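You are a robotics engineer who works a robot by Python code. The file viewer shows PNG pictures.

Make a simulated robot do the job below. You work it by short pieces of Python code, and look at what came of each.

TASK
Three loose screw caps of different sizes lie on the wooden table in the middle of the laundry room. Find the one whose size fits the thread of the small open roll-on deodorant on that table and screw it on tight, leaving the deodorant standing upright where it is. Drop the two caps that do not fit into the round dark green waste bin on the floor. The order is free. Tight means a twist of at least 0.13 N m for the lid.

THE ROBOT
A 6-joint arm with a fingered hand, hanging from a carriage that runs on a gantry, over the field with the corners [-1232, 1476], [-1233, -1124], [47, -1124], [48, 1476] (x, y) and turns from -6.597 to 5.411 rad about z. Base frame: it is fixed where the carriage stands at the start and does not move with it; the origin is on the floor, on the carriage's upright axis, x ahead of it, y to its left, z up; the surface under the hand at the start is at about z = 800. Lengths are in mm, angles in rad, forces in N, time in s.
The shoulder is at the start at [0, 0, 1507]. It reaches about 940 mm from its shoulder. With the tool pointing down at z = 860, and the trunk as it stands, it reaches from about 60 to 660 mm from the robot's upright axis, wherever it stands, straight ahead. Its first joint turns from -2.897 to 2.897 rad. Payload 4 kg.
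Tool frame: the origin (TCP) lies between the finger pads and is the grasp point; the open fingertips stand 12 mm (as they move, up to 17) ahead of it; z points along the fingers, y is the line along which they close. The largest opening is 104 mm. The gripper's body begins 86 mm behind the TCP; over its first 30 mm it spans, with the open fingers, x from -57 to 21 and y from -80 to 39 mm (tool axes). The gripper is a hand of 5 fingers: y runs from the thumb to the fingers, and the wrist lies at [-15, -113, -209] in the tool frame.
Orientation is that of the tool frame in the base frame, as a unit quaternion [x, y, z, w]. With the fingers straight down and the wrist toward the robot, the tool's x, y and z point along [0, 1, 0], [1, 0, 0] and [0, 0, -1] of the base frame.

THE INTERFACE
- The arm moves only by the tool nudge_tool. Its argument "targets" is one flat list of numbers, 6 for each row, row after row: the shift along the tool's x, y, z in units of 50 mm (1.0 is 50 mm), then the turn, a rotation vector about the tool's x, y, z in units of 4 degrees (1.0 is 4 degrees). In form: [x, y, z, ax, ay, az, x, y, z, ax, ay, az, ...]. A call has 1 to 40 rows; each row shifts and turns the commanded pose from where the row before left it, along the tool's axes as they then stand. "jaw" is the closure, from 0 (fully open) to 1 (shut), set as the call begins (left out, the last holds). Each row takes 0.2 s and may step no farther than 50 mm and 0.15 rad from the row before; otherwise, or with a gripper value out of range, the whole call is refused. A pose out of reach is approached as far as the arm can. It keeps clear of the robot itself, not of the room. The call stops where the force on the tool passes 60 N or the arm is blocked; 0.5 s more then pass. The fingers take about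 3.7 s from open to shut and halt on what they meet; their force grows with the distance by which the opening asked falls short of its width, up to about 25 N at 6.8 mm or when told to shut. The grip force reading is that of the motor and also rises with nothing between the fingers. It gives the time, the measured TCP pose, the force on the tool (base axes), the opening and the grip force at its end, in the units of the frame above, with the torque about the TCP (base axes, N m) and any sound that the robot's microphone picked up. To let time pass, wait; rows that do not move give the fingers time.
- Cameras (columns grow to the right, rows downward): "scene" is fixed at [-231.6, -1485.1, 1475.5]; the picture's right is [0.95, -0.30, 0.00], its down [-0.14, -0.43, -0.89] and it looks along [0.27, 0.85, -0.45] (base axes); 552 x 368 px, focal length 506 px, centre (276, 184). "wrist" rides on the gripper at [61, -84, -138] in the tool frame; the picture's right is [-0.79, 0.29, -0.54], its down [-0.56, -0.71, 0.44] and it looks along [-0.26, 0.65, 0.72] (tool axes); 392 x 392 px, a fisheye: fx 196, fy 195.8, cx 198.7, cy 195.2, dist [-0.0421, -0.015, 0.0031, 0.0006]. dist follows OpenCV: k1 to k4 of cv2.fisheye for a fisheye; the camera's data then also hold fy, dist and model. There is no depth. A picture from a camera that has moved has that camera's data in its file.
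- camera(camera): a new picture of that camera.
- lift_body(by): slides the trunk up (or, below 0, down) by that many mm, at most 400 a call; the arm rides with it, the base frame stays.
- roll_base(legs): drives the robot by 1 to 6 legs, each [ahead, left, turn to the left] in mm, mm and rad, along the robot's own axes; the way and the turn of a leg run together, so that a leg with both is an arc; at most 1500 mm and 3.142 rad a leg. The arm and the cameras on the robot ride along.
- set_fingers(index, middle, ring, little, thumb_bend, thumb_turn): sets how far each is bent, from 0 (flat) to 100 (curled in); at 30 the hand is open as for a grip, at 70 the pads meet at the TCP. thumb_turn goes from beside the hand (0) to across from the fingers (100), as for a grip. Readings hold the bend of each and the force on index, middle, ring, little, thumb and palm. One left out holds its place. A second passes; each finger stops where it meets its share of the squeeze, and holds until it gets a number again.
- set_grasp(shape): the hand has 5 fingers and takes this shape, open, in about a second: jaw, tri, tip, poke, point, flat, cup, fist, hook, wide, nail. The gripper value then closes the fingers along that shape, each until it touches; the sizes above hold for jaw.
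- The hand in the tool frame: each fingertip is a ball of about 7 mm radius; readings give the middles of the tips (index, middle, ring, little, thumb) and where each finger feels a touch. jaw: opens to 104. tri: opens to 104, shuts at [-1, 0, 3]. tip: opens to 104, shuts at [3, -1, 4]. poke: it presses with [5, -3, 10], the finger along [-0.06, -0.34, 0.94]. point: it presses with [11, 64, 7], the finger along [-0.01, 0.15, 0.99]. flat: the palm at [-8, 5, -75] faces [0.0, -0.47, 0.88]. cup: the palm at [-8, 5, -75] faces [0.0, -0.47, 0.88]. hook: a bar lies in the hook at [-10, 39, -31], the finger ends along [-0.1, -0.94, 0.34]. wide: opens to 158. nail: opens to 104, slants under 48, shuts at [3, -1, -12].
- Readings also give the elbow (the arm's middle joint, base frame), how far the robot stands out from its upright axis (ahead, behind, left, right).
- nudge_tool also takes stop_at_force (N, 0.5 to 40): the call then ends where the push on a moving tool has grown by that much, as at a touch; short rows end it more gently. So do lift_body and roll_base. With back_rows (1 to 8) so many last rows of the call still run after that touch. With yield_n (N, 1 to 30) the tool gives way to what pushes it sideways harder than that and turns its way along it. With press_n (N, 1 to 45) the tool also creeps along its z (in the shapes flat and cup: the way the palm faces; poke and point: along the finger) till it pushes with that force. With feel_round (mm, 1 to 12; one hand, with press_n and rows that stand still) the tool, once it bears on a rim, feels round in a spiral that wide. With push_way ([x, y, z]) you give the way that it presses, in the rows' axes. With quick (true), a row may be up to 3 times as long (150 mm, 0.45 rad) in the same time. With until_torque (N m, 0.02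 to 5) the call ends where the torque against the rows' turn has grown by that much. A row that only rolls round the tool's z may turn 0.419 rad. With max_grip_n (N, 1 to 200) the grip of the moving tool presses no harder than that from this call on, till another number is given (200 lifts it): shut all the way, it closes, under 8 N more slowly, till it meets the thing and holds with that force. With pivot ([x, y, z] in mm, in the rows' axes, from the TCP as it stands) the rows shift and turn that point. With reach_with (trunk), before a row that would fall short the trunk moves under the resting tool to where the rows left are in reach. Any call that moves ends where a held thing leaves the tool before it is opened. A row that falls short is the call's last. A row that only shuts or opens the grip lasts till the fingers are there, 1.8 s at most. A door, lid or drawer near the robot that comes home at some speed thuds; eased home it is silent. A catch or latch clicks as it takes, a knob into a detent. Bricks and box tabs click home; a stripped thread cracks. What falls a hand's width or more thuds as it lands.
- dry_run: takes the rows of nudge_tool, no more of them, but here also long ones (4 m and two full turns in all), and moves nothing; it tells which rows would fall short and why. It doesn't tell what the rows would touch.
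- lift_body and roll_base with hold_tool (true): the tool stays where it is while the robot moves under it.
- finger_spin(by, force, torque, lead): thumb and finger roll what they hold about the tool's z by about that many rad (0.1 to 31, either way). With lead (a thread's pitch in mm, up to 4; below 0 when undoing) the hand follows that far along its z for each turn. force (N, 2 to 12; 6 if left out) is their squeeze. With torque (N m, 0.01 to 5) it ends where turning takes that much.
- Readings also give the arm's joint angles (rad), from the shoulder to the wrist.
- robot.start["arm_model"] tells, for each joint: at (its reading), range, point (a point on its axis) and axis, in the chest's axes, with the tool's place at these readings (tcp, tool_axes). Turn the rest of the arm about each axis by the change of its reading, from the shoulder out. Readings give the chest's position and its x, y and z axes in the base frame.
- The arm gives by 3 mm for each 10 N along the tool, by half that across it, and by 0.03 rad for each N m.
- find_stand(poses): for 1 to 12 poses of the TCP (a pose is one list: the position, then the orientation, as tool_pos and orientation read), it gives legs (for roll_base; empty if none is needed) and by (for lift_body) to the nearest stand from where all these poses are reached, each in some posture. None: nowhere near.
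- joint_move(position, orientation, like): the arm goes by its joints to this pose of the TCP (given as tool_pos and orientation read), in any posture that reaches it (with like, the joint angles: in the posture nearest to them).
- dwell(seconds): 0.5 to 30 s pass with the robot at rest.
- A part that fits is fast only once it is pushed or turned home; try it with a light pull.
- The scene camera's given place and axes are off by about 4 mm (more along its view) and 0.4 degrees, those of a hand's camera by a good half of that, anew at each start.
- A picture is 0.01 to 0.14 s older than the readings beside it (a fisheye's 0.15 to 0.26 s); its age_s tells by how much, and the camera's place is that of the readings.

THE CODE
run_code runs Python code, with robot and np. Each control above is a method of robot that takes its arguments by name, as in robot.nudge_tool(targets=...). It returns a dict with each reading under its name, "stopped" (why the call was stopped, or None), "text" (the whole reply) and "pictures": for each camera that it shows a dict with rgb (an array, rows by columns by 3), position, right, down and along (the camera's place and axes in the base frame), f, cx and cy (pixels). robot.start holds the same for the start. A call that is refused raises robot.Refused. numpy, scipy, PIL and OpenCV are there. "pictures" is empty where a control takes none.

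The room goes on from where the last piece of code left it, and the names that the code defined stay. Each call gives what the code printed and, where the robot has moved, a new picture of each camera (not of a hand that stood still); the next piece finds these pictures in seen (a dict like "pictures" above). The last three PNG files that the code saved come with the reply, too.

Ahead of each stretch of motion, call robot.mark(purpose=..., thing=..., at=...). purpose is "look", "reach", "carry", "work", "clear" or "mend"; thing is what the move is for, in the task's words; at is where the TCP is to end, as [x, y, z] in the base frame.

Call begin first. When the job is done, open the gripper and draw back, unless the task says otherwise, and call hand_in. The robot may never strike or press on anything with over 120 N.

Request:
begin()

```text
The code runs in /workdir/runs/start0.
clock: 0.0
tool_pos: [524.0, -110.0, 1149.3]
orientation: [0.707, 0.707, 0.0, 0.0]
contact_force: [0.1, 0.9, 0.2]
ft_torque: [0.0, 0.0, -0.03]
opening: 103.6
gripper_force: 0.1
shape: jaw
bend: [30.0, 30.0, 30.0, 30.0, 30.0, 98.0]
finger forces: [0.1, 0.1, 0.0, 0.1, 0.0, 0.0]
fingertips: [[11.3, 57.5, 3.2], [-10.3, 59.5, 4.3], [-31.4, 58.9, -0.2], [-55.3, 55.3, -17.9], [-0.4, -59.0, 2.5]]
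joint angles: [0.178, 0.394, 0.0, 1.943, 0.693, -1.737, -0.829]
elbow: [177.1, -31.6, 1174.3]
trunk travel left (down, up): [-537.0, 61.0]
robot x, y, heading: [-1.6, 1.1, -0.005]
stands out: [600.0, 94.0, 94.0, 179.0]
chest position: [-0.3, 0.2, 1507.2]
chest axes: [[1.0, 0.0, 0.0], [0.0, 1.0, 0.0], [0.0, 0.0, 1.0]]
at 0 s; pictures: scene, wrist
```

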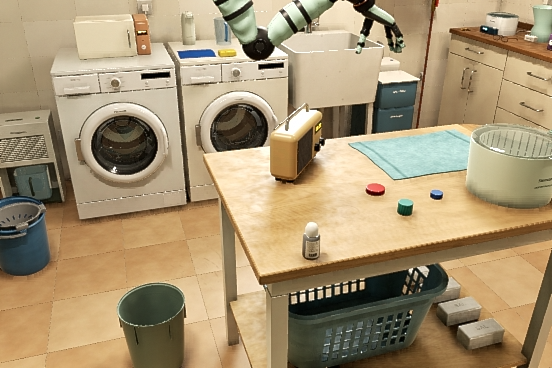

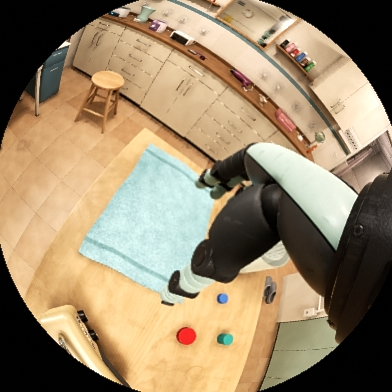

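```python
import cv2, json
from PIL import Image
s=robot.start
print({k:v for k,v in s.items() if k not in('pictures','text')})
for k,p in s['pictures'].items():
    print(k,{a:b for a,b in p.items() if a!='rgb'})
def crop(p,box,scale,name):
    im=Image.fromarray(p['rgb']).crop(box)
    im=im.resize((im.width*scale,im.height*scale),Image.BICUBIC); im.save(name)
P=s['pictures']
crop(P['scene'],(280,160,470,280),6,'a.png')
crop(P['wrist'],(150,270,270,370),8,'b.png')
crop(P['scene'],(0,0,552,368),2,'c.png')
```

```text
{'stopped': None, 'clock': 0.0, 'tool_pos': [524.0, -110.0, 1149.3], 'orientation': [0.707, 0.707, 0.0, 0.0], 'contact_force': [0.1, 0.9, 0.2], 'ft_torque': [0.0, 0.0, -0.03], 'opening': 103.6, 'gripper_force': 0.1, 'shape': 'jaw', 'bend': [30.0, 30.0, 30.0, 30.0, 30.0, 98.0], 'finger forces': [0.1, 0.1, 0.0, 0.1, 0.0, 0.0], 'fingertips': [[11.3, 57.5, 3.2], [-10.3, 59.5, 4.3], [-31.4, 58.9, -0.2], [-55.3, 55.3, -17.9], [-0.4, -59.0, 2.5]], 'joint angles': [0.178, 0.394, 0.0, 1.943, 0.693, -1.737, -0.829], 'elbow': [177.1, -31.6, 1174.3], 'trunk travel left (down, up)': [-537.0, 61.0], 'robot x, y, heading': [-1.6, 1.1, -0.005], 'stands out': [600.0, 94.0, 94.0, 179.0], 'chest position': [-0.3, 0.2, 1507.2], 'chest axes': [[1.0, 0.0, 0.0], [0.0, 1.0, 0.0], [0.0, 0.0, 1.0]], 'arm_model': {'at': [0.17733, 0.39514, 0.0, 1.94273, 0.6929, -1.7373, -0.82921], 'range': [[-2.86234, 2.86234], [-1.15192, 2.16421], [0.0, 0.0], [0.03491, 2.56563], [-1.46608, 1.46608], [-2.00713, 2.00713], [-3.00197, 3.00197]], 'point': [[0.0, 0.0, 102.8], [0.0, 0.0, 0.0], [42.7, -7.7, -104.1], [176.5, -31.6, -332.5], [376.4, -67.5, -188.8], [410.2, -124.3, -147.1], [452.4, -124.3, -203.0]], 'axis': [[0.0, 0.0, -1.0], [-0.1764, -0.9843, 0.0], [0.0, 0.0, 0.0], [-0.1764, -0.9843, 0.0], [0.6832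, -0.1225, -0.7199], [-0.5884, -0.6761, -0.4434], [0.602, -0.0003, -0.7985]], 'slides': [False, False, False, False, False, False, False], 'tcp': [523.7, -109.4, -356.3], 'tool_axes': [[-0.0005, 1.0, -0.0008], [1.0, 0.0005, 0.0002], [0.0002, -0.0008, -1.0]]}}
scene {'position': array([ -231.6, -1485.1,  1475.5]), 'right': array([ 0.9524, -0.3048,  0.    ]), 'down': array([-0.1361, -0.4254, -0.8947]), 'along': array([ 0.2727,  0.8522, -0.4466]), 'f': 505.5, 'cx': 276.0, 'cy': 184.0, 'age_s': 0.109}
wrist {'position': array([ 439.7,  -49.2, 1286.7]), 'right': array([ 0.2883, -0.7888,  0.5429]), 'down': array([-0.7058, -0.5581, -0.4361]), 'along': array([ 0.647 , -0.2575, -0.7177]), 'f': 196.0, 'cx': 198.7, 'cy': 195.2, 'fy': 195.8, 'dist': array([-0.0421, -0.015 ,  0.0031,  0.0006]), 'model': 'fisheye', 'age_s': 0.191}
at 0 s; pictures: a.png, b.png, c.png
```

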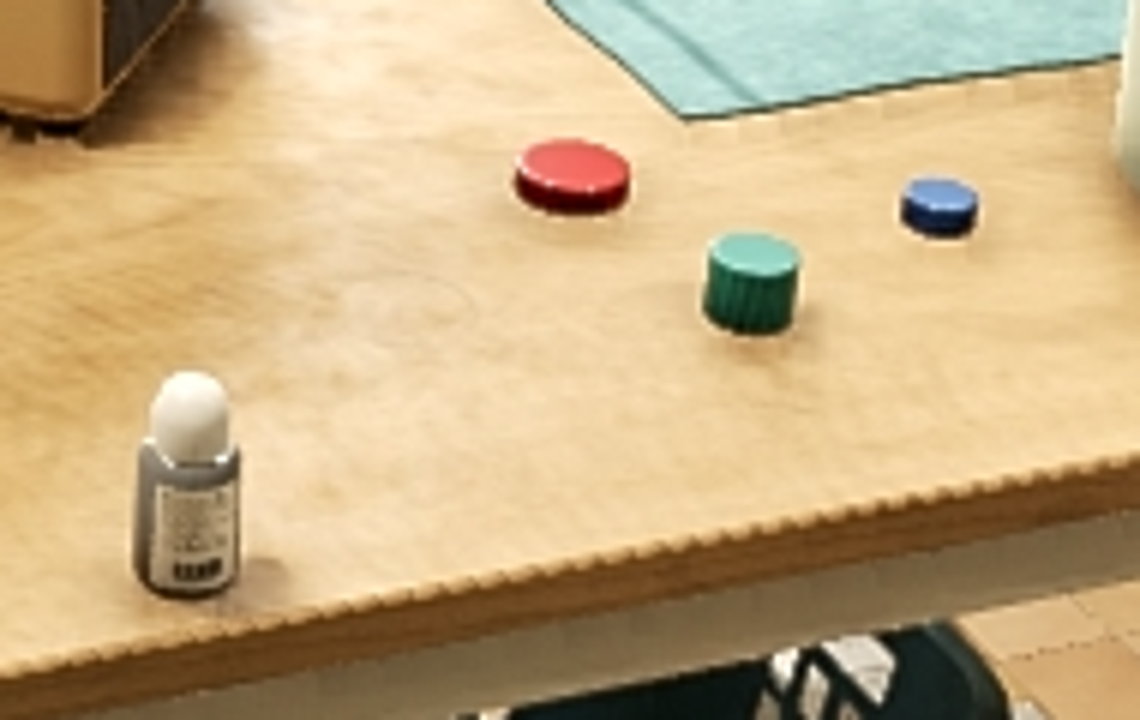

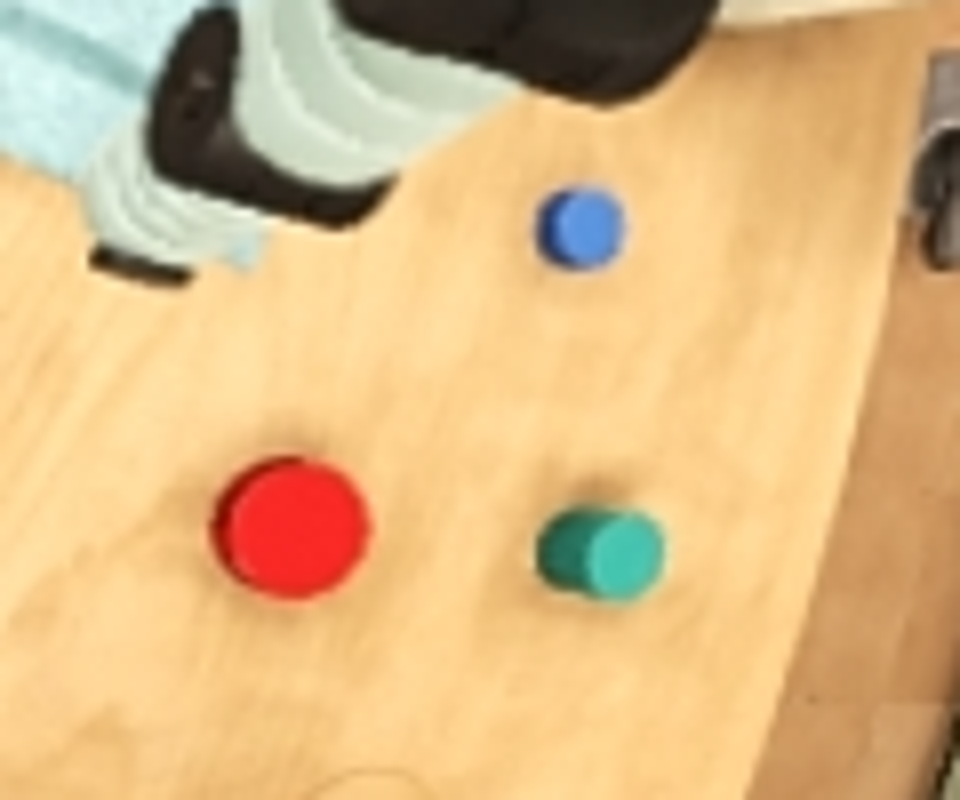

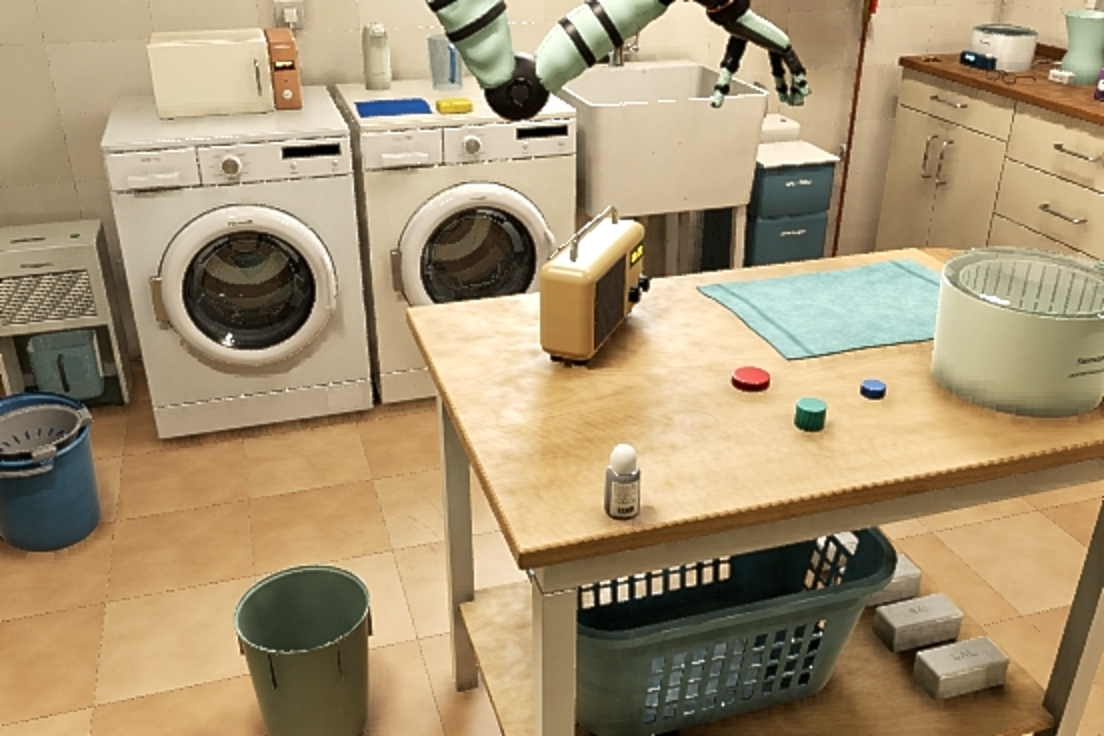

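```python
np.set_printoptions(precision=2,suppress=True,linewidth=150)
from scipy.spatial.transform import Rotation as Rot
def axes(p): return np.array([p['right'],p['down'],p['along']],float).T
def ray(p,u,v):
    if p.get('model')=='fisheye':
        x=(u-p['cx'])/p['f']; y=(v-p['cy'])/p['fy']; td=np.hypot(x,y); k=p['dist']; t=td
        for _ in range(30):
            t=t-(t*(1+k[0]*t**2+k[1]*t**4+k[2]*t**6+k[3]*t**8)-td)/(1+3*k[0]*t**2+5*k[1]*t**4+7*k[2]*t**6+9*k[3]*t**8)
        d=np.array([np.sin(t)*x/td,np.sin(t)*y/td,np.cos(t)])
    else:
        d=np.array([(u-p['cx'])/p['f'],(v-p['cy'])/p['f'],1])
    d=axes(p)@d; return d/np.linalg.norm(d)
def proj(p,X):
    X=np.atleast_2d(X); c=(X-p['position'])@axes(p)
    if p.get('model')=='fisheye':
        r=np.hypot(c[:,0],c[:,1]); t=np.arctan2(r,c[:,2]); k=p['dist']
        td=t*(1+k[0]*t**2+k[1]*t**4+k[2]*t**6+k[3]*t**8)
        return np.c_[p['cx']+p['f']*td*c[:,0]/r,p['cy']+p['fy']*td*c[:,1]/r]
    return np.c_[p['cx']+p['f']*c[:,0]/c[:,2],p['cy']+p['f']*c[:,1]/c[:,2]]
def onz(p,u,v,z):
    d=ray(p,u,v); o=np.array(p['position']); return o+d*(z-o[2])/d[2]
def tri(obs):
    A=np.zeros((3,3));b=np.zeros(3)
    for p,u,v in obs:
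        d=ray(p,u,v);M=np.eye(3)-np.outer(d,d);A+=M;b+=M@p['position']
    X=np.linalg.solve(A,b)
    return X,[proj(p,X)[0]-[u,v] for p,u,v in obs]
S0,W0=P['scene'],P['wrist']
sc=lambda X,Y:(280+X/6,160+Y/6); wr=lambda X,Y:(150+X/8,270+Y/8)
for n,a,b in [('red',(573,165),(297,530)),('green',(754,254),(625,555)),('blue',(940,195),(589,227))]:
    X,e=tri([(S0,*sc(*a)),(W0,*wr(*b))]); print(n,X,e, 'mm/px', ((X-S0['position'])@S0['along'])/S0['f'])
for n,a in [('red',(573,189)),('green',(750,312)),('blue',(939,221)),('deo',(189,575))]:
    print(n,onz(S0,*sc(*a),800))
for a in [(408,310),(520,555),(1104,440),(915,248)]:
    print('table',onz(S0,a[0]/2,a[1]/2,800))
for z in (250,280,300,330):
    print('bin',z,[onz(S0,a[0]/2,a[1]/2,z) for a in [(302,608),(234,615),(370,600),(310,565),(295,653)]])
print('radio',[onz(S0,a[0]/2,a[1]/2,800) for a in [(548,362),(590,367),(640,315)]])
print('spinner',[onz(S0,a[0]/2,a[1]/2,800) for a in [(935,375),(1040,416)]])
```

```text
red [ 433.29 -337.94  817.38] [array([-0.83,  0.09]), array([ 0.61, -0.54])] mm/px 2.87406204996019
green [ 453.01 -467.83  832.86] [array([-0.73,  0.16]), array([ 0.46, -0.42])] mm/px 2.6520574754582364
blue [ 582.39 -418.69  816.68] [array([-0.96,  0.37]), array([ 0.68, -0.6 ])] mm/px 2.818995476399999
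red [ 441.36 -330.72  800.  ]
green [ 460.3  -462.84  800.  ]
blue [ 591.18 -413.34  800.  ]
deo [ 145.44 -578.13  800.  ]
table [ 15.95  87.17 800.  ]
table [   8.3 -620.8  800. ]
table [ 804.86 -617.44  800.  ]
table [1020.19   89.04  800.  ]
bin 250 [array([-222.52,   52.07,  250.  ]), array([-342.36,   70.1 ,  250.  ]), array([-99.98,  36.55, 250.  ]), array([-195.67,  177.22,  250.  ]), array([-245.23,  -65.04,  250.  ])]
bin 280 [array([-222.74,   14.44,  280.  ]), array([-339.65,   32.02,  280.  ]), array([-103.2,   -0.7,  280. ]), array([-196.55,  136.53,  280.  ]), array([-244.89,  -99.8 ,  280.  ])]
bin 300 [array([-222.89,  -10.65,  300.  ]), array([-337.84,    6.64,  300.  ]), array([-105.35,  -25.53,  300.  ]), array([-197.13,  109.4 ,  300.  ]), array([-244.67, -122.97,  300.  ])]
bin 330 [array([-223.11,  -48.28,  330.  ]), array([-335.13,  -31.43,  330.  ]), array([-108.57,  -62.78,  330.  ]), array([-198.01,   68.71,  330.  ]), array([-244.34, -157.74,  330.  ])]
radio [array([ 181.3 , -174.89,  800.  ]), array([ 236.14, -210.28,  800.  ]), array([381.43, -52.  , 800.  ])]
spinner [array([ 712.08, -390.4 ,  800.  ]), array([ 771.06, -539.17,  800.  ])]
at 0 s; pictures: none, as the robot has not moved
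```

```python
crop(S0,(292,214,332,266),18,'a.png')
crop(S0,(390,183,450,221),16,'b.png')
crop(S0,(100,270,210,368),8,'c.png')
AM=s['arm_model']; q0=np.array(AM['at']); rng=np.array(AM['range']); pts=np.array(AM['point']); axs=np.array(AM['axis'])
T0=np.array(AM['tool_axes']).T; tcp0=np.array(AM['tcp'])
JI=[0,1,3,4,5,6]
def fk(q,full=False):
    R=np.eye(3);t=np.zeros(3);ps=[];As=[]
    for i in JI:
        p=R@pts[i]+t; a=R@axs[i]; a=a/np.linalg.norm(a); ps.append(p);As.append(a)
        Ri=Rot.from_rotvec(a*(q[i]-q0[i])).as_matrix()
        R=Ri@R; t=Ri@(t-p)+p
    if full: return R@tcp0+t,R@T0,np.array(ps),np.array(As)
    return R@tcp0+t,R@T0
def ik(p,Rt,qi,it=60):
    q=np.array(qi,float)
    for _ in range(it):
        x,R,ps,As=fk(q,True)
        e=np.r_[(p-x)/300,Rot.from_matrix(Rt@R.T).as_rotvec()]
        if np.linalg.norm(e)<1e-4: break
        J=np.vstack([np.cross(As,x-ps).T/300,As.T])
        dq=J.T@np.linalg.solve(J@J.T+1e-3*np.eye(6),e)
        m=np.abs(dq).max()
        if m>0.3: dq*=0.3/m
        q[JI]+=dq; q=np.clip(q,rng[:,0],rng[:,1])
    return q,np.linalg.norm(e)
def Rdown(yaw):  # yaw: direction of tool y in base (deg)
    a=np.radians(yaw); y=np.array([np.cos(a),np.sin(a),0]); z=np.array([0,0,-1.]); return np.c_[np.cross(y,z),y,z]
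def smin(q):
    x,R,ps,As=fk(q,True); return np.linalg.svd(np.vstack([np.cross(As,x-ps).T/300,As.T]))[1][-1]
for H in (1560,1507,1400,1300):
  for r in (100,150,200,300,400,500,600):
    p=np.array([r,0,885-H]); q,e=ik(p,Rdown(0),q0,200)
    if e>1e-3: print(H,r,'no',q); continue
    out=[]
    for sg in (1,-1):
        qq=q.copy();a=0
        while abs(a)<360:
            q2,e=ik(p,Rdown(a+5*sg),qq)
            if e>1e-3 or np.abs(q2-qq).max()>0.5: break
            qq=q2;a+=5*sg
        out.append((a,qq))
    print(H,r,q,out)
```

```text
1560 100 [-0.23 -0.9   0.    1.91  0.15 -0.38  0.13] [(95, array([-2.25, -1.15,  0.  ,  1.79,  0.35, -0.08,  0.47])), (-105, array([ 2.25, -1.15,  0.  ,  1.81, -0.24, -0.05, -0.32]))]
1560 150 [-0.7  -0.81  0.    1.9   0.46 -0.52  0.35] [(75, array([-2.23, -1.14,  0.  ,  1.77,  0.51, -0.17,  0.71])), (0, array([-0.7 , -0.81,  0.  ,  1.9 ,  0.46, -0.52,  0.35]))]
1560 200 [ 0.47 -0.67  0.    1.88 -0.33 -0.59 -0.19] [(35, array([ 1.18, -0.43,  0.  ,  1.72, -1.4 , -0.93, -0.48])), (-35, array([-1.25, -0.51,  0.  ,  1.75,  1.41, -0.95,  0.56]))]
1560 300 [ 0.12 -0.42  0.    1.77 -0.09 -0.7  -0.03] [(60, array([ 0.67, -0.04,  0.  ,  1.4 , -1.45, -0.93, -0.34])), (-55, array([-0.69, -0.16,  0.  ,  1.53,  1.39, -0.91,  0.33]))]
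1560 400 [ 0.07 -0.17  0.    1.58 -0.06 -0.76 -0.01] [(115, array([ 0.36,  0.74,  0.  ,  0.11, -1.12, -1.08, -1.4 ])), (-80, array([-0.49,  0.29,  0.  ,  0.96,  1.45, -0.96,  0.54]))]
1560 500 [ 0.05  0.1   0.    1.29 -0.04 -0.74 -0.01] [(70, array([ 0.36,  0.67,  0.  ,  0.31, -0.94, -0.73, -0.85])), (-80, array([-0.37,  0.64,  0.  ,  0.35,  1.05, -0.82,  0.91]))]
1560 600 [ 0.03  0.44  0.    0.81 -0.03 -0.59 -0.01] [(30, array([ 0.21,  0.65,  0.  ,  0.4 , -0.47, -0.49, -0.38])), (-40, array([-0.21,  0.63,  0.  ,  0.43,  0.59, -0.54,  0.46]))]
1507 100 no [-2.86 -0.92  0.    2.12 -0.2  -1.83  3.  ]
1507 150 [-0.61 -0.87  0.    2.1   0.44 -0.62  0.24] [(45, array([-1.9 , -1.15,  0.  ,  2.03,  0.65, -0.47,  0.69])), (0, array([-0.61, -0.87,  0.  ,  2.1 ,  0.44, -0.62,  0.24]))]
1507 200 [ 0.57 -0.72  0.    2.07 -0.45 -0.73 -0.16] [(20, array([ 1.25, -0.56,  0.  ,  1.99, -1.41, -0.92, -0.24])), (0, array([ 0.57, -0.72,  0.  ,  2.07, -0.45, -0.73, -0.16]))]
1507 300 [ 0.13 -0.46  0.    1.96 -0.12 -0.86 -0.01] [(40, array([ 0.69, -0.19,  0.  ,  1.77, -1.39, -0.93,  0.01])), (-45, array([-0.68, -0.23,  0.  ,  1.8 ,  1.46, -0.92,  0.  ]))]
1507 400 [ 0.07 -0.2   0.    1.77 -0.07 -0.93  0.  ] [(55, array([ 0.5 ,  0.16,  0.  ,  1.37, -1.41, -0.92, -0.06])), (-55, array([-0.49,  0.08,  0.  ,  1.47,  1.43, -0.92,  0.02]))]
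1507 500 [ 0.05  0.07  0.    1.49 -0.05 -0.92 -0.  ] [(85, array([ 0.36,  0.78,  0.  ,  0.26, -1.15, -0.88, -0.87])), (-95, array([-0.37,  0.77,  0.  ,  0.27,  1.26, -0.97,  0.93]))]
1507 600 [ 0.04  0.37  0.    1.09 -0.03 -0.81 -0.01] [(50, array([ 0.27,  0.8 ,  0.  ,  0.28, -0.74, -0.62, -0.56])), (-60, array([-0.28,  0.77,  0.  ,  0.33,  0.87, -0.7 ,  0.62]))]
1400 100 no [-2.55  0.86  0.    2.57  1.47  1.67  3.  ]
1400 150 [-0.4  -0.96  0.    2.46  0.37 -0.86  0.04] [(20, array([-1.4 , -1.13,  0.  ,  2.45,  0.82, -0.77,  0.31])), (-30, array([ 1.42, -1.13,  0.  ,  2.45, -0.7 , -0.75, -0.27]))]
1400 200 no [-0.58 -0.79  0.    2.44  0.69 -0.98 -0.11]
1400 300 [ 0.23 -0.46  0.    2.3  -0.38 -1.18  0.16] [(0, array([ 0.23, -0.46,  0.  ,  2.3 , -0.38, -1.18,  0.16])), (0, array([ 0.23, -0.46,  0.  ,  2.3 , -0.38, -1.18,  0.16]))]
1400 400 [ 0.11 -0.18  0.    2.09 -0.22 -1.26  0.12] [(20, array([ 0.43,  0.01,  0.  ,  1.97, -1.41, -1.13,  0.72])), (0, array([ 0.11, -0.18,  0.  ,  2.09, -0.22, -1.26,  0.12]))]
1400 500 [ 0.06  0.08  0.    1.81 -0.12 -1.24  0.06] [(40, array([ 0.38,  0.36,  0.  ,  1.48, -1.46, -1.01,  0.46])), (-35, array([-0.32,  0.27,  0.  ,  1.62,  1.39, -1.06, -0.54]))]
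1400 600 [ 0.04  0.35  0.    1.45 -0.06 -1.15  0.02] [(70, array([ 0.31,  0.96,  0.  ,  0.3 , -1.16, -0.85, -0.48])), (-80, array([-0.32,  0.96,  0.  ,  0.29,  1.29, -0.9 ,  0.53]))]
1300 100 no [-0.16 -1.15  0.    2.57  0.16 -0.91  0.  ]
1300 150 no [-0.2  -1.02  0.    2.57  0.28 -1.13 -0.1 ]
1300 200 no [-0.13 -0.75  0.    2.57  0.34 -1.34 -0.23]
1300 300 [-0.01 -0.36  0.    2.56  0.21 -1.55 -0.2 ] [(30, array([ 0.01, -0.16,  0.  ,  2.5 ,  1.04, -1.94, -1.45])), (-10, array([ 0.17, -0.34,  0.  ,  2.56, -0.48, -1.58,  0.49]))]
1300 400 [ 0.01 -0.07  0.    2.31  0.17 -1.6  -0.17] [(35, array([ 0.02,  0.13,  0.  ,  2.19,  1.1 , -1.98, -1.59])), (-35, array([ 0.05,  0.07,  0.  ,  2.26, -1.07, -1.94,  1.5 ]))]
1300 500 [-0.01  0.18  0.    2.02  0.24 -1.55 -0.23] [(0, array([-0.01,  0.18,  0.  ,  2.02,  0.24, -1.55, -0.23])), (0, array([-0.01,  0.18,  0.  ,  2.02,  0.24, -1.55, -0.23]))]
1300 600 [ 0.09  0.42  0.    1.65 -0.37 -1.42  0.29] [(0, array([ 0.09,  0.42,  0.  ,  1.65, -0.37, -1.42,  0.29])), (0, array([ 0.09,  0.42,  0.  ,  1.65, -0.37, -1.42,  0.29]))]
at 0 s; pictures: a.png, b.png, c.png
```

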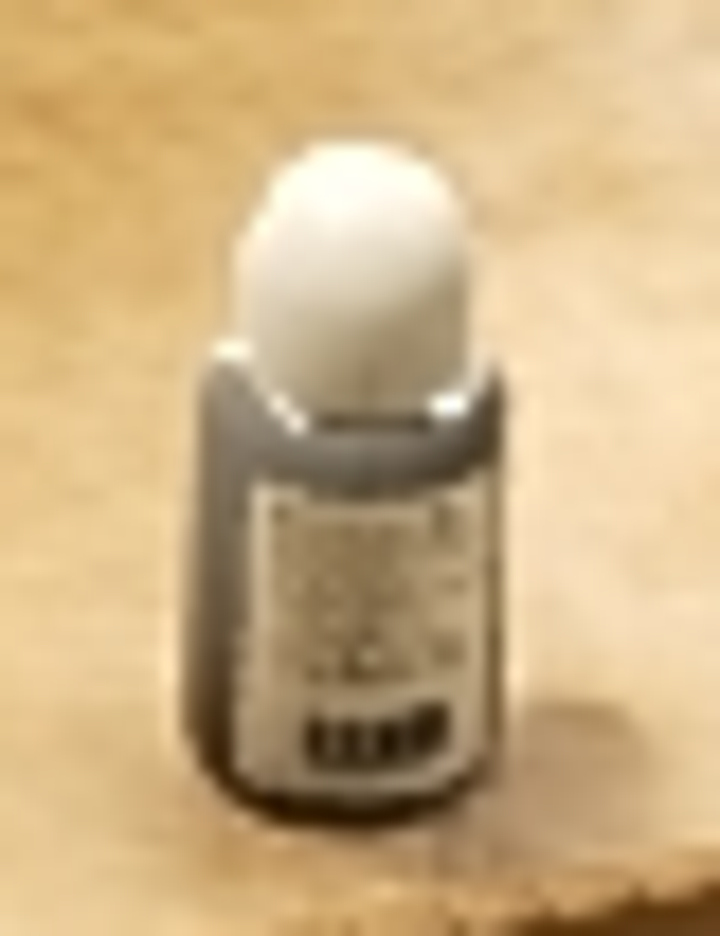

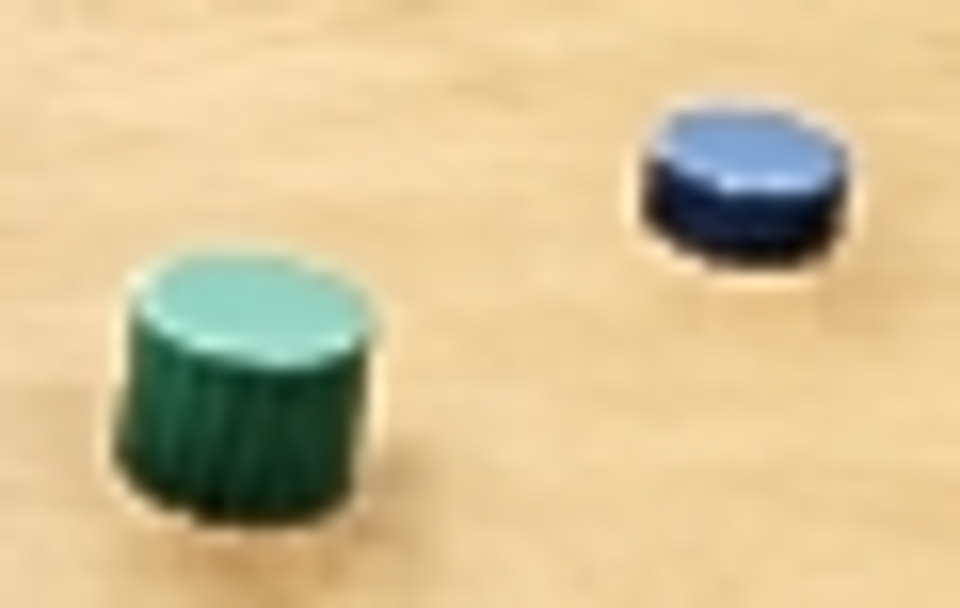

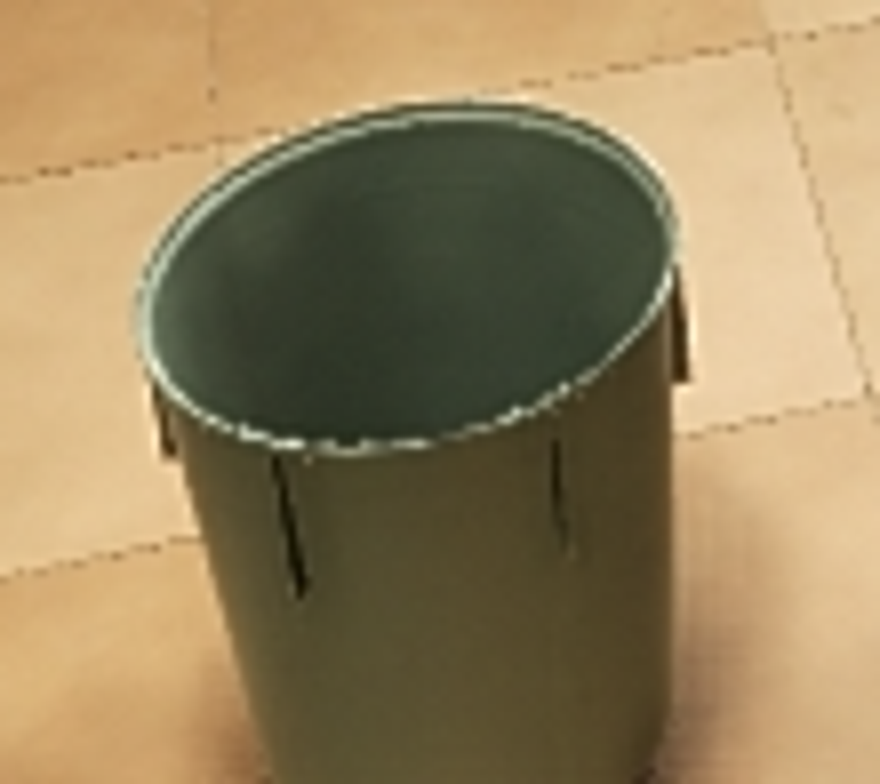

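```python
def det(q):
    x,R,ps,As=fk(q,True); return np.linalg.det(np.vstack([np.cross(As,x-ps).T/300,As.T]))
qn=np.array([0.05,0.07,0,1.49,-0.05,-0.92,0])
for H in (1507,1540,1565):
  for r in (410,430,450,470,490,510):
    p=np.array([r,0,882-H]); q,e=ik(p,Rdown(0),qn,200)
    out=[]
    for sg in (1,-1):
        qq=q.copy();a=0;sm=9
        while abs(a)<360:
            q2,e=ik(p,Rdown(a+5*sg),qq)
            if e>1e-3 or np.abs(q2-qq).max()>0.5 or q2[3]<0.45 or abs(q2[4])>1.4: break
            qq=q2;a+=5*sg;sm=min(sm,smin(qq))
        out.append((a,round(sm,3),qq))
    print(H,r,out)
print(det(q0),smin(q0))
qq=q0.copy()
for z in range(1149,820,-30):
    f=(1149-z)/329
    qq,e=ik(np.array([524,-110,z-1507]),Rdown(-12*min(1,3*f)),qq,200); print(z,qq,round(e,5),round(det(qq),3),round(smin(qq),3))
print(robot.dry_run(targets=[0,0,0.8,0,0,1]*3+[0,0,0.8,0,0,0]*5)['text'])
print(robot.dry_run(targets=[0,0,0.8,0,0,0]*8)['text'])
```

```text
1507 410 [(55, np.float64(0.235), array([ 0.48,  0.18,  0.  ,  1.33, -1.37, -0.92, -0.09])), (-55, np.float64(0.23), array([-0.47,  0.1 ,  0.  ,  1.44,  1.39, -0.92,  0.05]))]
1507 430 [(60, np.float64(0.247), array([ 0.46,  0.27,  0.  ,  1.2 , -1.38, -0.91, -0.17])), (-55, np.float64(0.241), array([-0.45,  0.15,  0.  ,  1.37,  1.35, -0.92,  0.07]))]
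1507 450 [(70, np.float64(0.259), array([ 0.43,  0.41,  0.  ,  0.96, -1.4 , -0.92, -0.32])), (-60, np.float64(0.253), array([-0.43,  0.24,  0.  ,  1.25,  1.37, -0.91,  0.14]))]
1507 470 [(85, np.float64(0.163), array([ 0.39,  0.63,  0.  ,  0.55, -1.34, -0.94, -0.66])), (-65, np.float64(0.265), array([-0.42,  0.33,  0.  ,  1.1 ,  1.37, -0.91,  0.22]))]
1507 490 [(80, np.float64(0.153), array([ 0.38,  0.65,  0.  ,  0.52, -1.25, -0.9 , -0.66])), (-90, np.float64(0.154), array([-0.39,  0.65,  0.  ,  0.5 ,  1.37, -0.97,  0.72]))]
1507 510 [(75, np.float64(0.14), array([ 0.37,  0.67,  0.  ,  0.49, -1.16, -0.86, -0.66])), (-85, np.float64(0.144), array([-0.38,  0.67,  0.  ,  0.47,  1.28, -0.92,  0.72]))]
1540 410 [(75, np.float64(0.272), array([ 0.47,  0.35,  0.  ,  0.93, -1.39, -0.93, -0.48])), (-65, np.float64(0.27), array([-0.48,  0.18,  0.  ,  1.21,  1.37, -0.91,  0.31]))]
1540 430 [(90, np.float64(0.166), array([ 0.42,  0.56,  0.  ,  0.55, -1.33, -0.97, -0.8 ])), (-70, np.float64(0.284), array([-0.46,  0.27,  0.  ,  1.06,  1.37, -0.91,  0.39]))]
1540 450 [(85, np.float64(0.155), array([ 0.4 ,  0.58,  0.  ,  0.52, -1.25, -0.92, -0.79])), (-95, np.float64(0.157), array([-0.42,  0.58,  0.  ,  0.5 ,  1.36, -1.  ,  0.86]))]
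1540 470 [(80, np.float64(0.141), array([ 0.39,  0.61,  0.  ,  0.48, -1.16, -0.88, -0.78])), (-90, np.float64(0.147), array([-0.4 ,  0.6 ,  0.  ,  0.48,  1.27, -0.95,  0.85]))]
1540 490 [(70, np.float64(0.169), array([ 0.38,  0.56,  0.  ,  0.58, -1.09, -0.83, -0.66])), (-80, np.float64(0.173), array([-0.39,  0.56,  0.  ,  0.58,  1.21, -0.89,  0.72]))]
1540 510 [(65, np.float64(0.155), array([ 0.36,  0.59,  0.  ,  0.55, -1.01, -0.78, -0.64])), (-75, np.float64(0.162), array([-0.37,  0.58,  0.  ,  0.55,  1.13, -0.85,  0.7 ]))]
1565 410 [(90, np.float64(0.165), array([ 0.43,  0.51,  0.  ,  0.55, -1.27, -0.96, -0.89])), (-100, np.float64(0.167), array([-0.45,  0.51,  0.  ,  0.53,  1.37, -1.05,  0.96]))]
1565 430 [(85, np.float64(0.152), array([ 0.42,  0.54,  0.  ,  0.51, -1.19, -0.91, -0.88])), (-95, np.float64(0.158), array([-0.43,  0.53,  0.  ,  0.51,  1.29, -1.  ,  0.95]))]
1565 450 [(80, np.float64(0.136), array([ 0.4 ,  0.56,  0.  ,  0.47, -1.11, -0.86, -0.87])), (-90, np.float64(0.146), array([-0.42,  0.55,  0.  ,  0.47,  1.22, -0.94,  0.94]))]
1565 470 [(70, np.float64(0.163), array([ 0.39,  0.52,  0.  ,  0.57, -1.05, -0.8 , -0.73])), (-80, np.float64(0.17), array([-0.41,  0.51,  0.  ,  0.57,  1.16, -0.88,  0.8 ]))]
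1565 490 [(65, np.float64(0.147), array([ 0.37,  0.55,  0.  ,  0.53, -0.97, -0.75, -0.71])), (-75, np.float64(0.157), array([-0.38,  0.53,  0.  ,  0.53,  1.08, -0.83,  0.78]))]
1565 510 [(60, np.float64(0.126), array([ 0.35,  0.58,  0.  ,  0.48, -0.88, -0.7 , -0.69])), (-70, np.float64(0.14), array([-0.36,  0.56,  0.  ,  0.49,  1.  , -0.77,  0.76]))]
0.46870315828360026 0.12796992609614502
1149 [ 0.18  0.4   0.    1.94  0.71 -1.73 -0.84] 1e-05 0.46 0.126
1119 [ 0.14  0.37  0.    1.89  0.87 -1.64 -0.94] 3e-05 0.264 0.073
1089 [ 0.08  0.44  0.    1.76  1.47 -1.55 -1.51] 0.0778 0.015 0.004
1059 [ 0.38  0.27  0.    1.8  -0.77 -1.39  0.59] 4e-05 -0.161 0.047
1029 [ 0.27  0.2   0.    1.78 -0.15 -1.33  0.1 ] 2e-05 -0.251 0.072
999 [ 0.26  0.18  0.    1.71 -0.09 -1.24  0.05] 1e-05 -0.411 0.121
969 [ 0.25  0.16  0.    1.63 -0.07 -1.15  0.02] 6e-05 -0.565 0.17
939 [ 0.25  0.16  0.    1.55 -0.05 -1.06  0.01] 3e-05 -0.707 0.22
909 [ 0.25  0.16  0.    1.45 -0.04 -0.97  0.  ] 2e-05 -0.83 0.27
879 [ 0.25  0.17  0.    1.35 -0.04 -0.87 -0.  ] 3e-05 -0.928 0.32
849 [ 0.25  0.19  0.    1.23 -0.03 -0.77 -0.01] 4e-05 -0.99 0.368
would fall short: row 2, 3, 4, 5, 6, 7, 8 (row 2: joint 4 at its end (1 is at the shoulder); short by 21.0 mm and 0.035 rad; another posture of the arm reaches the last pose; with reach_with the robot looks for a place from which the rows are in reach)
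fingertips at the last pose, as now bent (base frame): [[583.0, -111.0, 828.0], [579.0, -132.0, 827.0], [575.0, -152.0, 831.0], [566.0, -175.0, 849.0], [466.0, -97.0, 829.0]]
would fall short: row 2, 3, 4, 5, 6, 7, 8 (row 2: the arm would meet the robot's body; short by 40.0 mm and 0.0 rad; another posture of the arm reaches the last pose; with reach_with the robot looks for a place from which the rows are in reach)
fingertips at the last pose, as now bent (base frame): [[582.0, -99.0, 828.0], [583.0, -120.0, 827.0], [583.0, -141.0, 831.0], [579.0, -165.0, 849.0], [465.0, -110.0, 829.0]]
at 0 s; pictures: scene, wrist
```

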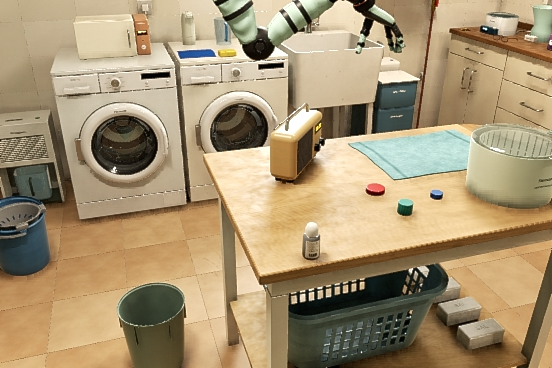

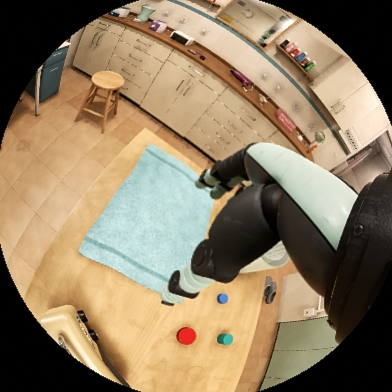

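```python
last=s
def show(r):
    global last; last=r
    print({k:r[k] for k in ('stopped','clock','tool_pos','orientation','contact_force','ft_torque','opening','gripper_force','bend','finger forces','fingertips','joint angles','chest position','robot x, y, heading') if k in r})
def quat(R): return Rot.from_matrix(R).as_quat().tolist()
robot.mark(purpose='reach',thing='green screw cap',at=[456,-465,895])
show(robot.set_grasp(shape='tri'))
show(robot.roll_base(legs=[[40,-105,0]]))
def chest(r): return np.array(r['chest position']),np.array(r['chest axes']).T
def ikb(p,R,qi,r=None):
    c,C=chest(r or last); return ik(C.T@(np.array(p,float)-c),C.T@R,qi,200)
q,e=ikb([456,-465,895],Rdown(-20),qn+[0.7,0,0,0,0,0,0]); print(q,e,smin(q))
r=robot.joint_move(position=[456,-465,895],orientation=quat(Rdown(-20)),like=q.tolist()); show(r); print(r['text'])
```

```text
{'stopped': None, 'clock': 0.9, 'tool_pos': [524.0, -110.0, 1149.3], 'orientation': [0.707, 0.707, 0.0, 0.001], 'contact_force': [0.4, 0.3, 0.6], 'ft_torque': [0.02, -0.02, 0.0], 'opening': 103.7, 'gripper_force': 0.1, 'bend': [30.0, 30.0, 92.0, 92.0, 30.0, 98.0], 'finger forces': [0.0, 0.0, 0.0, 0.1, 0.1, 0.0], 'fingertips': [[11.3, 57.5, 3.2], [-10.3, 59.5, 4.3], [-25.9, -6.8, -50.2], [-41.9, -9.3, -54.7], [-0.4, -59.0, 2.5]], 'joint angles': [0.178, 0.394, 0.0, 1.943, 0.693, -1.737, -0.829], 'chest position': [-0.3, 0.2, 1507.2], 'robot x, y, heading': [-1.6, 1.1, -0.005]}
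{'stopped': None, 'clock': 2.3, 'tool_pos': [561.4, -212.2, 1151.0], 'orientation': [0.707, 0.707, 0.0, 0.0], 'contact_force': [0.1, 0.3, -0.7], 'ft_torque': [0.0, 0.04, 0.01], 'opening': 103.7, 'gripper_force': 0.1, 'bend': [30.0, 30.0, 95.0, 96.0, 30.0, 98.0], 'finger forces': [0.1, 0.0, 0.1, 0.0, 0.0, 0.0], 'fingertips': [[11.3, 57.5, 3.2], [-10.3, 59.5, 4.3], [-26.2, -7.1, -54.7], [-42.1, -10.2, -60.9], [0.6, -60.4, 1.7]], 'joint angles': [0.178, 0.394, 0.0, 1.943, 0.693, -1.738, -0.829], 'chest position': [39.1, -102.6, 1506.8], 'robot x, y, heading': [38.7, -102.6, 0.003]}
[ 0.92  0.29  0.    1.23 -0.54 -0.88 -0.04] 1.9000469255863563e-06 0.35305733474806295
{'stopped': None, 'clock': 4.8, 'tool_pos': [456.6, -465.5, 894.4], 'orientation': [0.82, 0.572, -0.002, 0.0], 'contact_force': [0.7, 0.4, 1.1], 'ft_torque': [-0.03, -0.02, 0.03], 'opening': 103.7, 'gripper_force': 0.1, 'bend': [30.0, 30.0, 95.0, 96.0, 30.0, 98.0], 'finger forces': [0.1, 0.0, 0.0, 0.1, 0.0, 0.1], 'fingertips': [[11.3, 57.5, 3.2], [-10.3, 59.5, 4.3], [-26.2, -7.1, -54.7], [-42.1, -10.2, -60.9], [0.6, -60.4, 1.7]], 'joint angles': [0.92, 0.288, 0.0, 1.237, -0.534, -0.89, -0.042], 'chest position': [39.1, -102.7, 1506.0], 'robot x, y, heading': [38.9, -103.1, 0.003]}
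clock: 4.8
tool_pos: [456.6, -465.5, 894.4]
orientation: [0.82, 0.572, -0.002, 0.0]
contact_force: [0.7, 0.4, 1.1]
ft_torque: [-0.03, -0.02, 0.03]
opening: 103.7
gripper_force: 0.1
shape: tri
bend: [30.0, 30.0, 95.0, 96.0, 30.0, 98.0]
finger forces: [0.1, 0.0, 0.0, 0.1, 0.0, 0.1]
fingertips: [[11.3, 57.5, 3.2], [-10.3, 59.5, 4.3], [-26.2, -7.1, -54.7], [-42.1, -10.2, -60.9], [0.6, -60.4, 1.7]]
joint angles: [0.92, 0.288, 0.0, 1.237, -0.534, -0.89, -0.042]
elbow: [123.4, -218.5, 1155.7]
trunk travel left (down, up): [-537.0, 61.0]
robot x, y, heading: [38.9, -103.1, 0.003]
stands out: [489.0, 99.0, 99.0, 428.0]
chest position: [39.1, -102.7, 1506.0]
chest axes: [[1.0, 0.0, 0.0], [0.0, 1.0, 0.0], [0.0, 0.0, 1.0]]
at 5 s; pictures: scene, wrist
```

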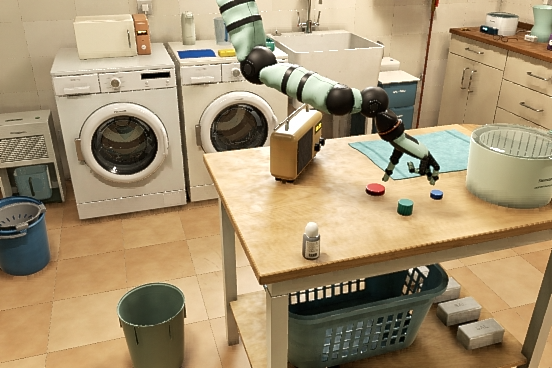

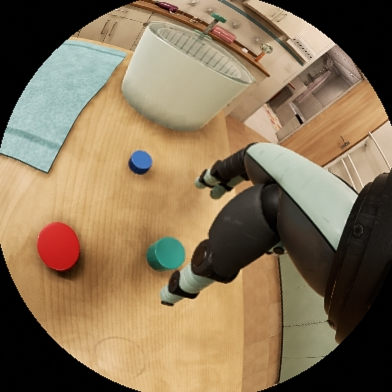

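```python
S1,W1=seen['scene'],seen['wrist']
from scipy.optimize import least_squares
from scipy.spatial import ConvexHull
def outline(p,uv,col,half=35,K=8):
    u0=max(0,int(uv[0])-half);v0=max(0,int(uv[1])-half)
    im=p['rgb'][v0:v0+2*half,u0:u0+2*half].astype(np.float32)
    im=cv2.resize(im,None,fx=K,fy=K,interpolation=cv2.INTER_LINEAR)
    R,G,B=im[...,0],im[...,1],im[...,2]
    if col=='green': f=G-R
    if col=='blue': f=B-R
    if col=='red': f=0.5*R-G
    c=np.array([(uv[0]-u0)*K,(uv[1]-v0)*K]).astype(int)
    m=(f>0).astype(np.uint8); n,l=cv2.connectedComponents(m); m=(l==l[c[1],c[0]]).astype(np.uint8)
    k=lambda r:cv2.getStructuringElement(cv2.MORPH_ELLIPSE,(2*r+1,2*r+1))
    inn=(cv2.erode(m,k(K))&~cv2.erode(m,k(3*K))&1).astype(np.float32); out=(cv2.dilate(m,k(3*K))&~cv2.dilate(m,k(2*K))&1).astype(np.float32)
    g=lambda a:cv2.GaussianBlur(a,(0,0),1.5*K)
    th=0.5*(g(f*inn)/(g(inn)+1e-9)+g(f*out)/(g(out)+1e-9))
    m2=(((f>th)&(cv2.dilate(m,k(2*K))>0))|(cv2.erode(m,k(K))>0)).astype(np.uint8)
    cs,_=cv2.findContours(m2,cv2.RETR_EXTERNAL,cv2.CHAIN_APPROX_NONE); c=max(cs,key=len)[:,0,:]
    c=c[np.linspace(0,len(c)-1,60).astype(int)]
    return (c+0.5)/K+[u0,v0]
TH=np.linspace(0,2*np.pi,72,endpoint=False)
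def ring(x,y,z,r): return np.c_[x+r*np.cos(TH),y+r*np.sin(TH),np.full(len(TH),z)]
def hulld(uv,pts):
    E=ConvexHull(uv).equations; return (pts@E[:,:2].T+E[:,2]).max(1)
def cyl(v): return np.vstack([ring(v[0],v[1],v[2],v[4]),ring(v[0],v[1],v[2]+v[3],v[4])])
init={'red':[435,-336,802,14,27],'green':[455,-466,802,30,20],'blue':[585,-417,802,13,17]}
OL={};FIT={}
for n,v in init.items():
    OL[n]=[(p,outline(p,proj(p,[v[0],v[1],v[2]+v[3]/2])[0],n)) for p in (S0,W0,W1)]
    for use in ([0,1,2],[1,2],[0,2]):
      for off in (0,0.5):
        f=lambda v:np.concatenate([hulld(proj(OL[n][i][0],cyl(v)),OL[n][i][1]-(off if i else 0)) for i in use])
        o=least_squares(f,v,loss='soft_l1',f_scale=0.5); print(n,use,off,o.x,np.std(o.fun).round(2))
        if use==[0,1,2] and off==0: FIT[n]=o.x
    for i in range(3):
        f=lambda w:hulld(proj(OL[n][i][0],cyl([w[0],w[1],800,w[2],w[3]])),OL[n][i][1])
        o=least_squares(f,[v[0],v[1],v[3],v[4]],loss='soft_l1',f_scale=0.5); print('   z=800 cam',i,o.x,np.std(o.fun).round(2))
def overlay(p,box,K,curves,name,pts2=[]):
    im=cv2.resize(np.ascontiguousarray(p['rgb'][box[1]:box[3],box[0]:box[2]]),None,fx=K,fy=K,interpolation=cv2.INTER_CUBIC)
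    for c in curves:
        for u in (proj(p,c)-box[:2])*K: cv2.circle(im,(int(u[0]),int(u[1])),1 if len(np.atleast_2d(c))>8 else 4,(255,0,255),-1)
    for c in pts2:
        for u in (c-box[:2])*K: cv2.circle(im,(int(u[0]),int(u[1])),1,(255,255,0),-1)
    Image.fromarray(im).save(name)
def pose(r=None):
    r=r or last; return np.array(r['tool_pos']),Rot.from_quat(r['orientation']).as_matrix()
def tips(r=None):
    r=r or last; p,R=pose(r); return p+np.array(r['fingertips'])@R.T
overlay(W1,(110,140,250,320),6,[cyl(v) for v in FIT.values()]+[tips()],'a.png',[OL[n][2][1] for n in OL])
overlay(S1,(355,130,455,230),9,[cyl(v) for v in FIT.values()]+[tips()],'b.png')
```

```text
red [0, 1, 2] 0 [ 433.09 -343.39  806.33   11.38   26.86] 1.13
red [0, 1, 2] 0.5 [ 433.67 -342.45  805.74   10.94   27.02] 1.17
red [1, 2] 0 [ 433.53 -342.79  798.7    13.14   27.47] 0.96
red [1, 2] 0.5 [ 434.26 -341.69  797.69   11.94   27.79] 0.94
red [0, 2] 0 [ 432.77 -344.31  807.61   12.81   26.37] 0.97
red [0, 2] 0.5 [ 433.21 -343.51  807.2    12.74   26.46] 0.96
   z=800 cam 0 [ 440.26 -332.97   14.32   25.4 ] 0.39
   z=800 cam 1 [ 430.82 -341.86   10.98   27.32] 0.07
   z=800 cam 2 [ 432.98 -344.     19.51   26.46] 1.16
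green [0, 1, 2] 0 [ 452.95 -469.88  805.26   29.49   18.96] 0.48
green [0, 1, 2] 0.5 [ 453.61 -469.32  804.64   29.69   18.96] 0.5
green [1, 2] 0 [ 452.6  -469.52  805.22   30.22   18.87] 0.5
green [1, 2] 0.5 [ 454.05 -470.41  801.25   30.68   19.19] 0.51
green [0, 2] 0 [ 453.19 -470.01  805.47   29.23   18.97] 0.27
green [0, 2] 0.5 [ 453.75 -469.44  805.1    29.31   18.98] 0.26
   z=800 cam 0 [ 459.63 -462.05   30.12   18.7 ] 0.11
   z=800 cam 1 [ 450.53 -471.48   30.29   18.96] 0.14
   z=800 cam 2 [ 454.29 -472.08   29.88   19.47] 0.22
blue [0, 1, 2] 0 [ 580.9  -421.58  804.27   14.43   15.99] 0.66
blue [0, 1, 2] 0.5 [ 582.25 -420.77  803.02   15.     15.95] 0.71
blue [1, 2] 0 [ 582.06 -422.03  801.62   15.15   16.02] 0.41
blue [1, 2] 0.5 [ 583.78 -421.34  800.04   15.43   16.11] 0.49
blue [0, 2] 0 [ 579.99 -421.72  806.26   13.39   16.09] 0.62
blue [0, 2] 0.5 [ 580.93 -420.89  805.77   13.41   16.14] 0.58
   z=800 cam 0 [ 591.61 -411.69   13.99   15.29] 0.19
   z=800 cam 1 [ 581.19 -421.69   12.95   16.09] 0.1
   z=800 cam 2 [ 583.82 -422.59   14.98   16.25] 0.14
at 5 s; pictures: a.png, b.png
```

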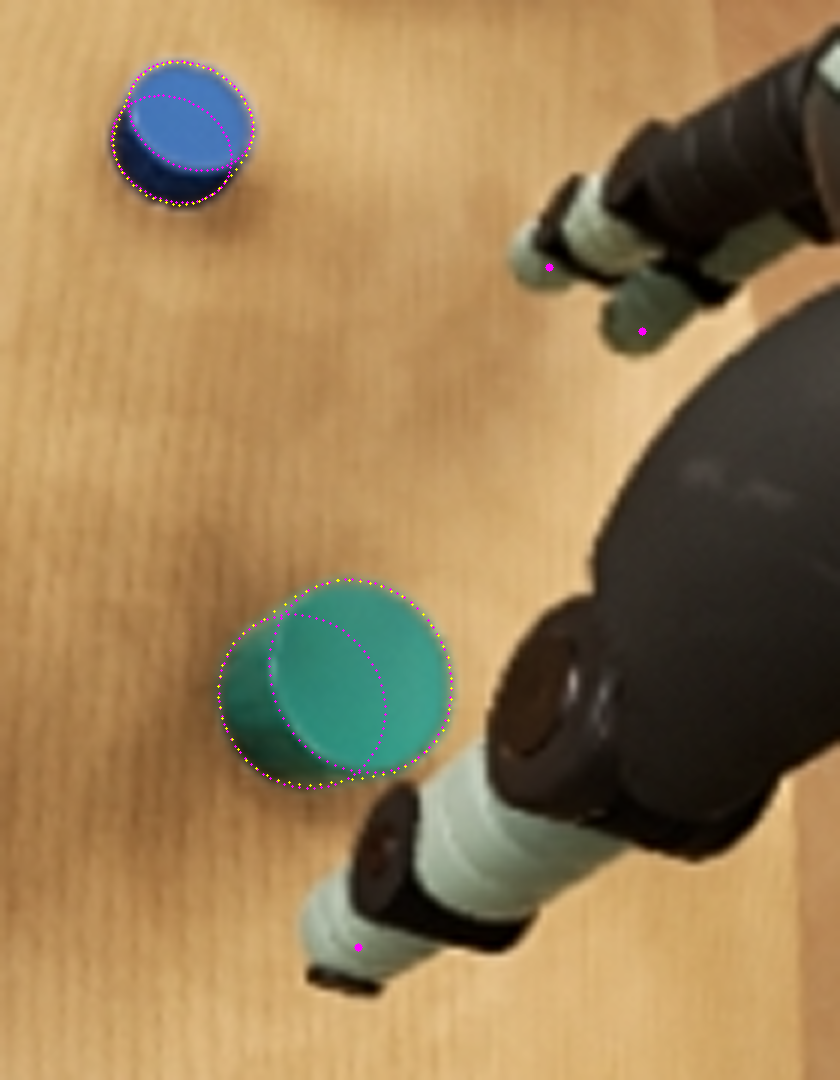

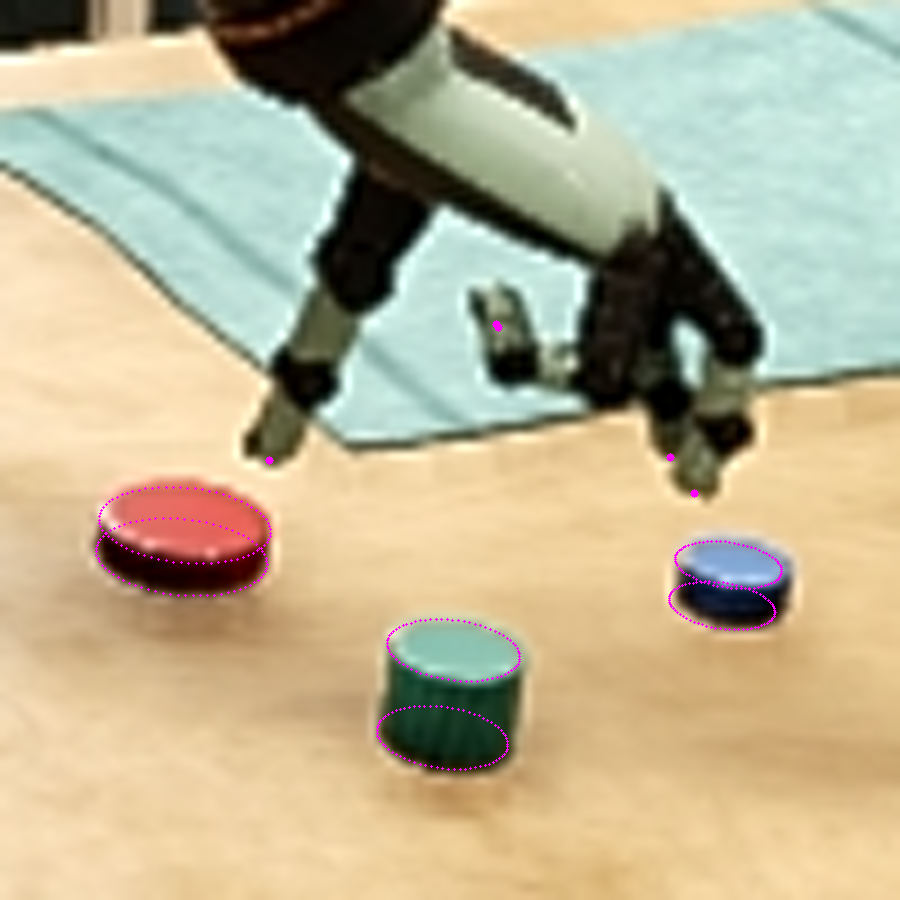

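```python
from scipy.spatial.transform import Slerp
cmd=[np.array([456,-465,895.]),Rdown(-20)]
def rows_for(poses,start=None):
    p,R=start or cmd; out=[]
    for p2,R2 in poses:
        out+=list(R.T@(np.array(p2)-p)/50)+list(np.degrees(Rot.from_matrix(R.T@R2).as_rotvec())/4); p,R=np.array(p2,float),R2
    return [float(x) for x in out]
def line(p2,R2,n,start=None,ease=True):
    p,R=start or cmd; sl=Slerp([0,1],Rot.from_matrix([R,R2])); o=[]
    for i in range(1,n+1):
        t=i/n; t=0.5-0.5*np.cos(np.pi*t) if ease else t
        o.append((p+(np.array(p2)-p)*t,sl(min(1,t)).as_matrix()))
    return o
def go(poses,**kw):
    global cmd
    r=robot.nudge_tool(targets=rows_for(poses),**kw); show(r)
    cmd=[np.array(poses[-1][0],float),poses[-1][1]]
    if r['stopped']: print(r['text']); cmd=list(pose(r))
    return r
robot.mark(purpose='reach',thing='green screw cap',at=[453.5,-473,827])
r=go(line([453.5,-473,827],Rdown(-20),8),jaw=0.45)
```

```text
{'stopped': None, 'clock': 6.9, 'tool_pos': [453.2, -473.7, 826.4], 'orientation': [0.82, 0.572, -0.002, -0.001], 'contact_force': [-1.3, 0.4, -0.3], 'ft_torque': [-0.02, 0.02, -0.01], 'opening': 55.9, 'gripper_force': 0.1, 'bend': [48.0, 48.0, 95.0, 96.0, 48.0, 100.0], 'finger forces': [0.1, 0.0, 0.1, 0.1, 0.0, 0.0], 'fingertips': [[9.1, 35.6, 4.1], [-9.5, 36.1, 3.6], [-26.4, -7.7, -55.7], [-41.6, -9.3, -61.8], [0.1, -37.3, 2.9]], 'joint angles': [0.918, 0.36, 0.0, 0.908, -0.417, -0.66, -0.206], 'chest position': [39.0, -102.6, 1506.0], 'robot x, y, heading': [38.9, -103.1, 0.003]}
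at 7 s; pictures: scene, wrist
```

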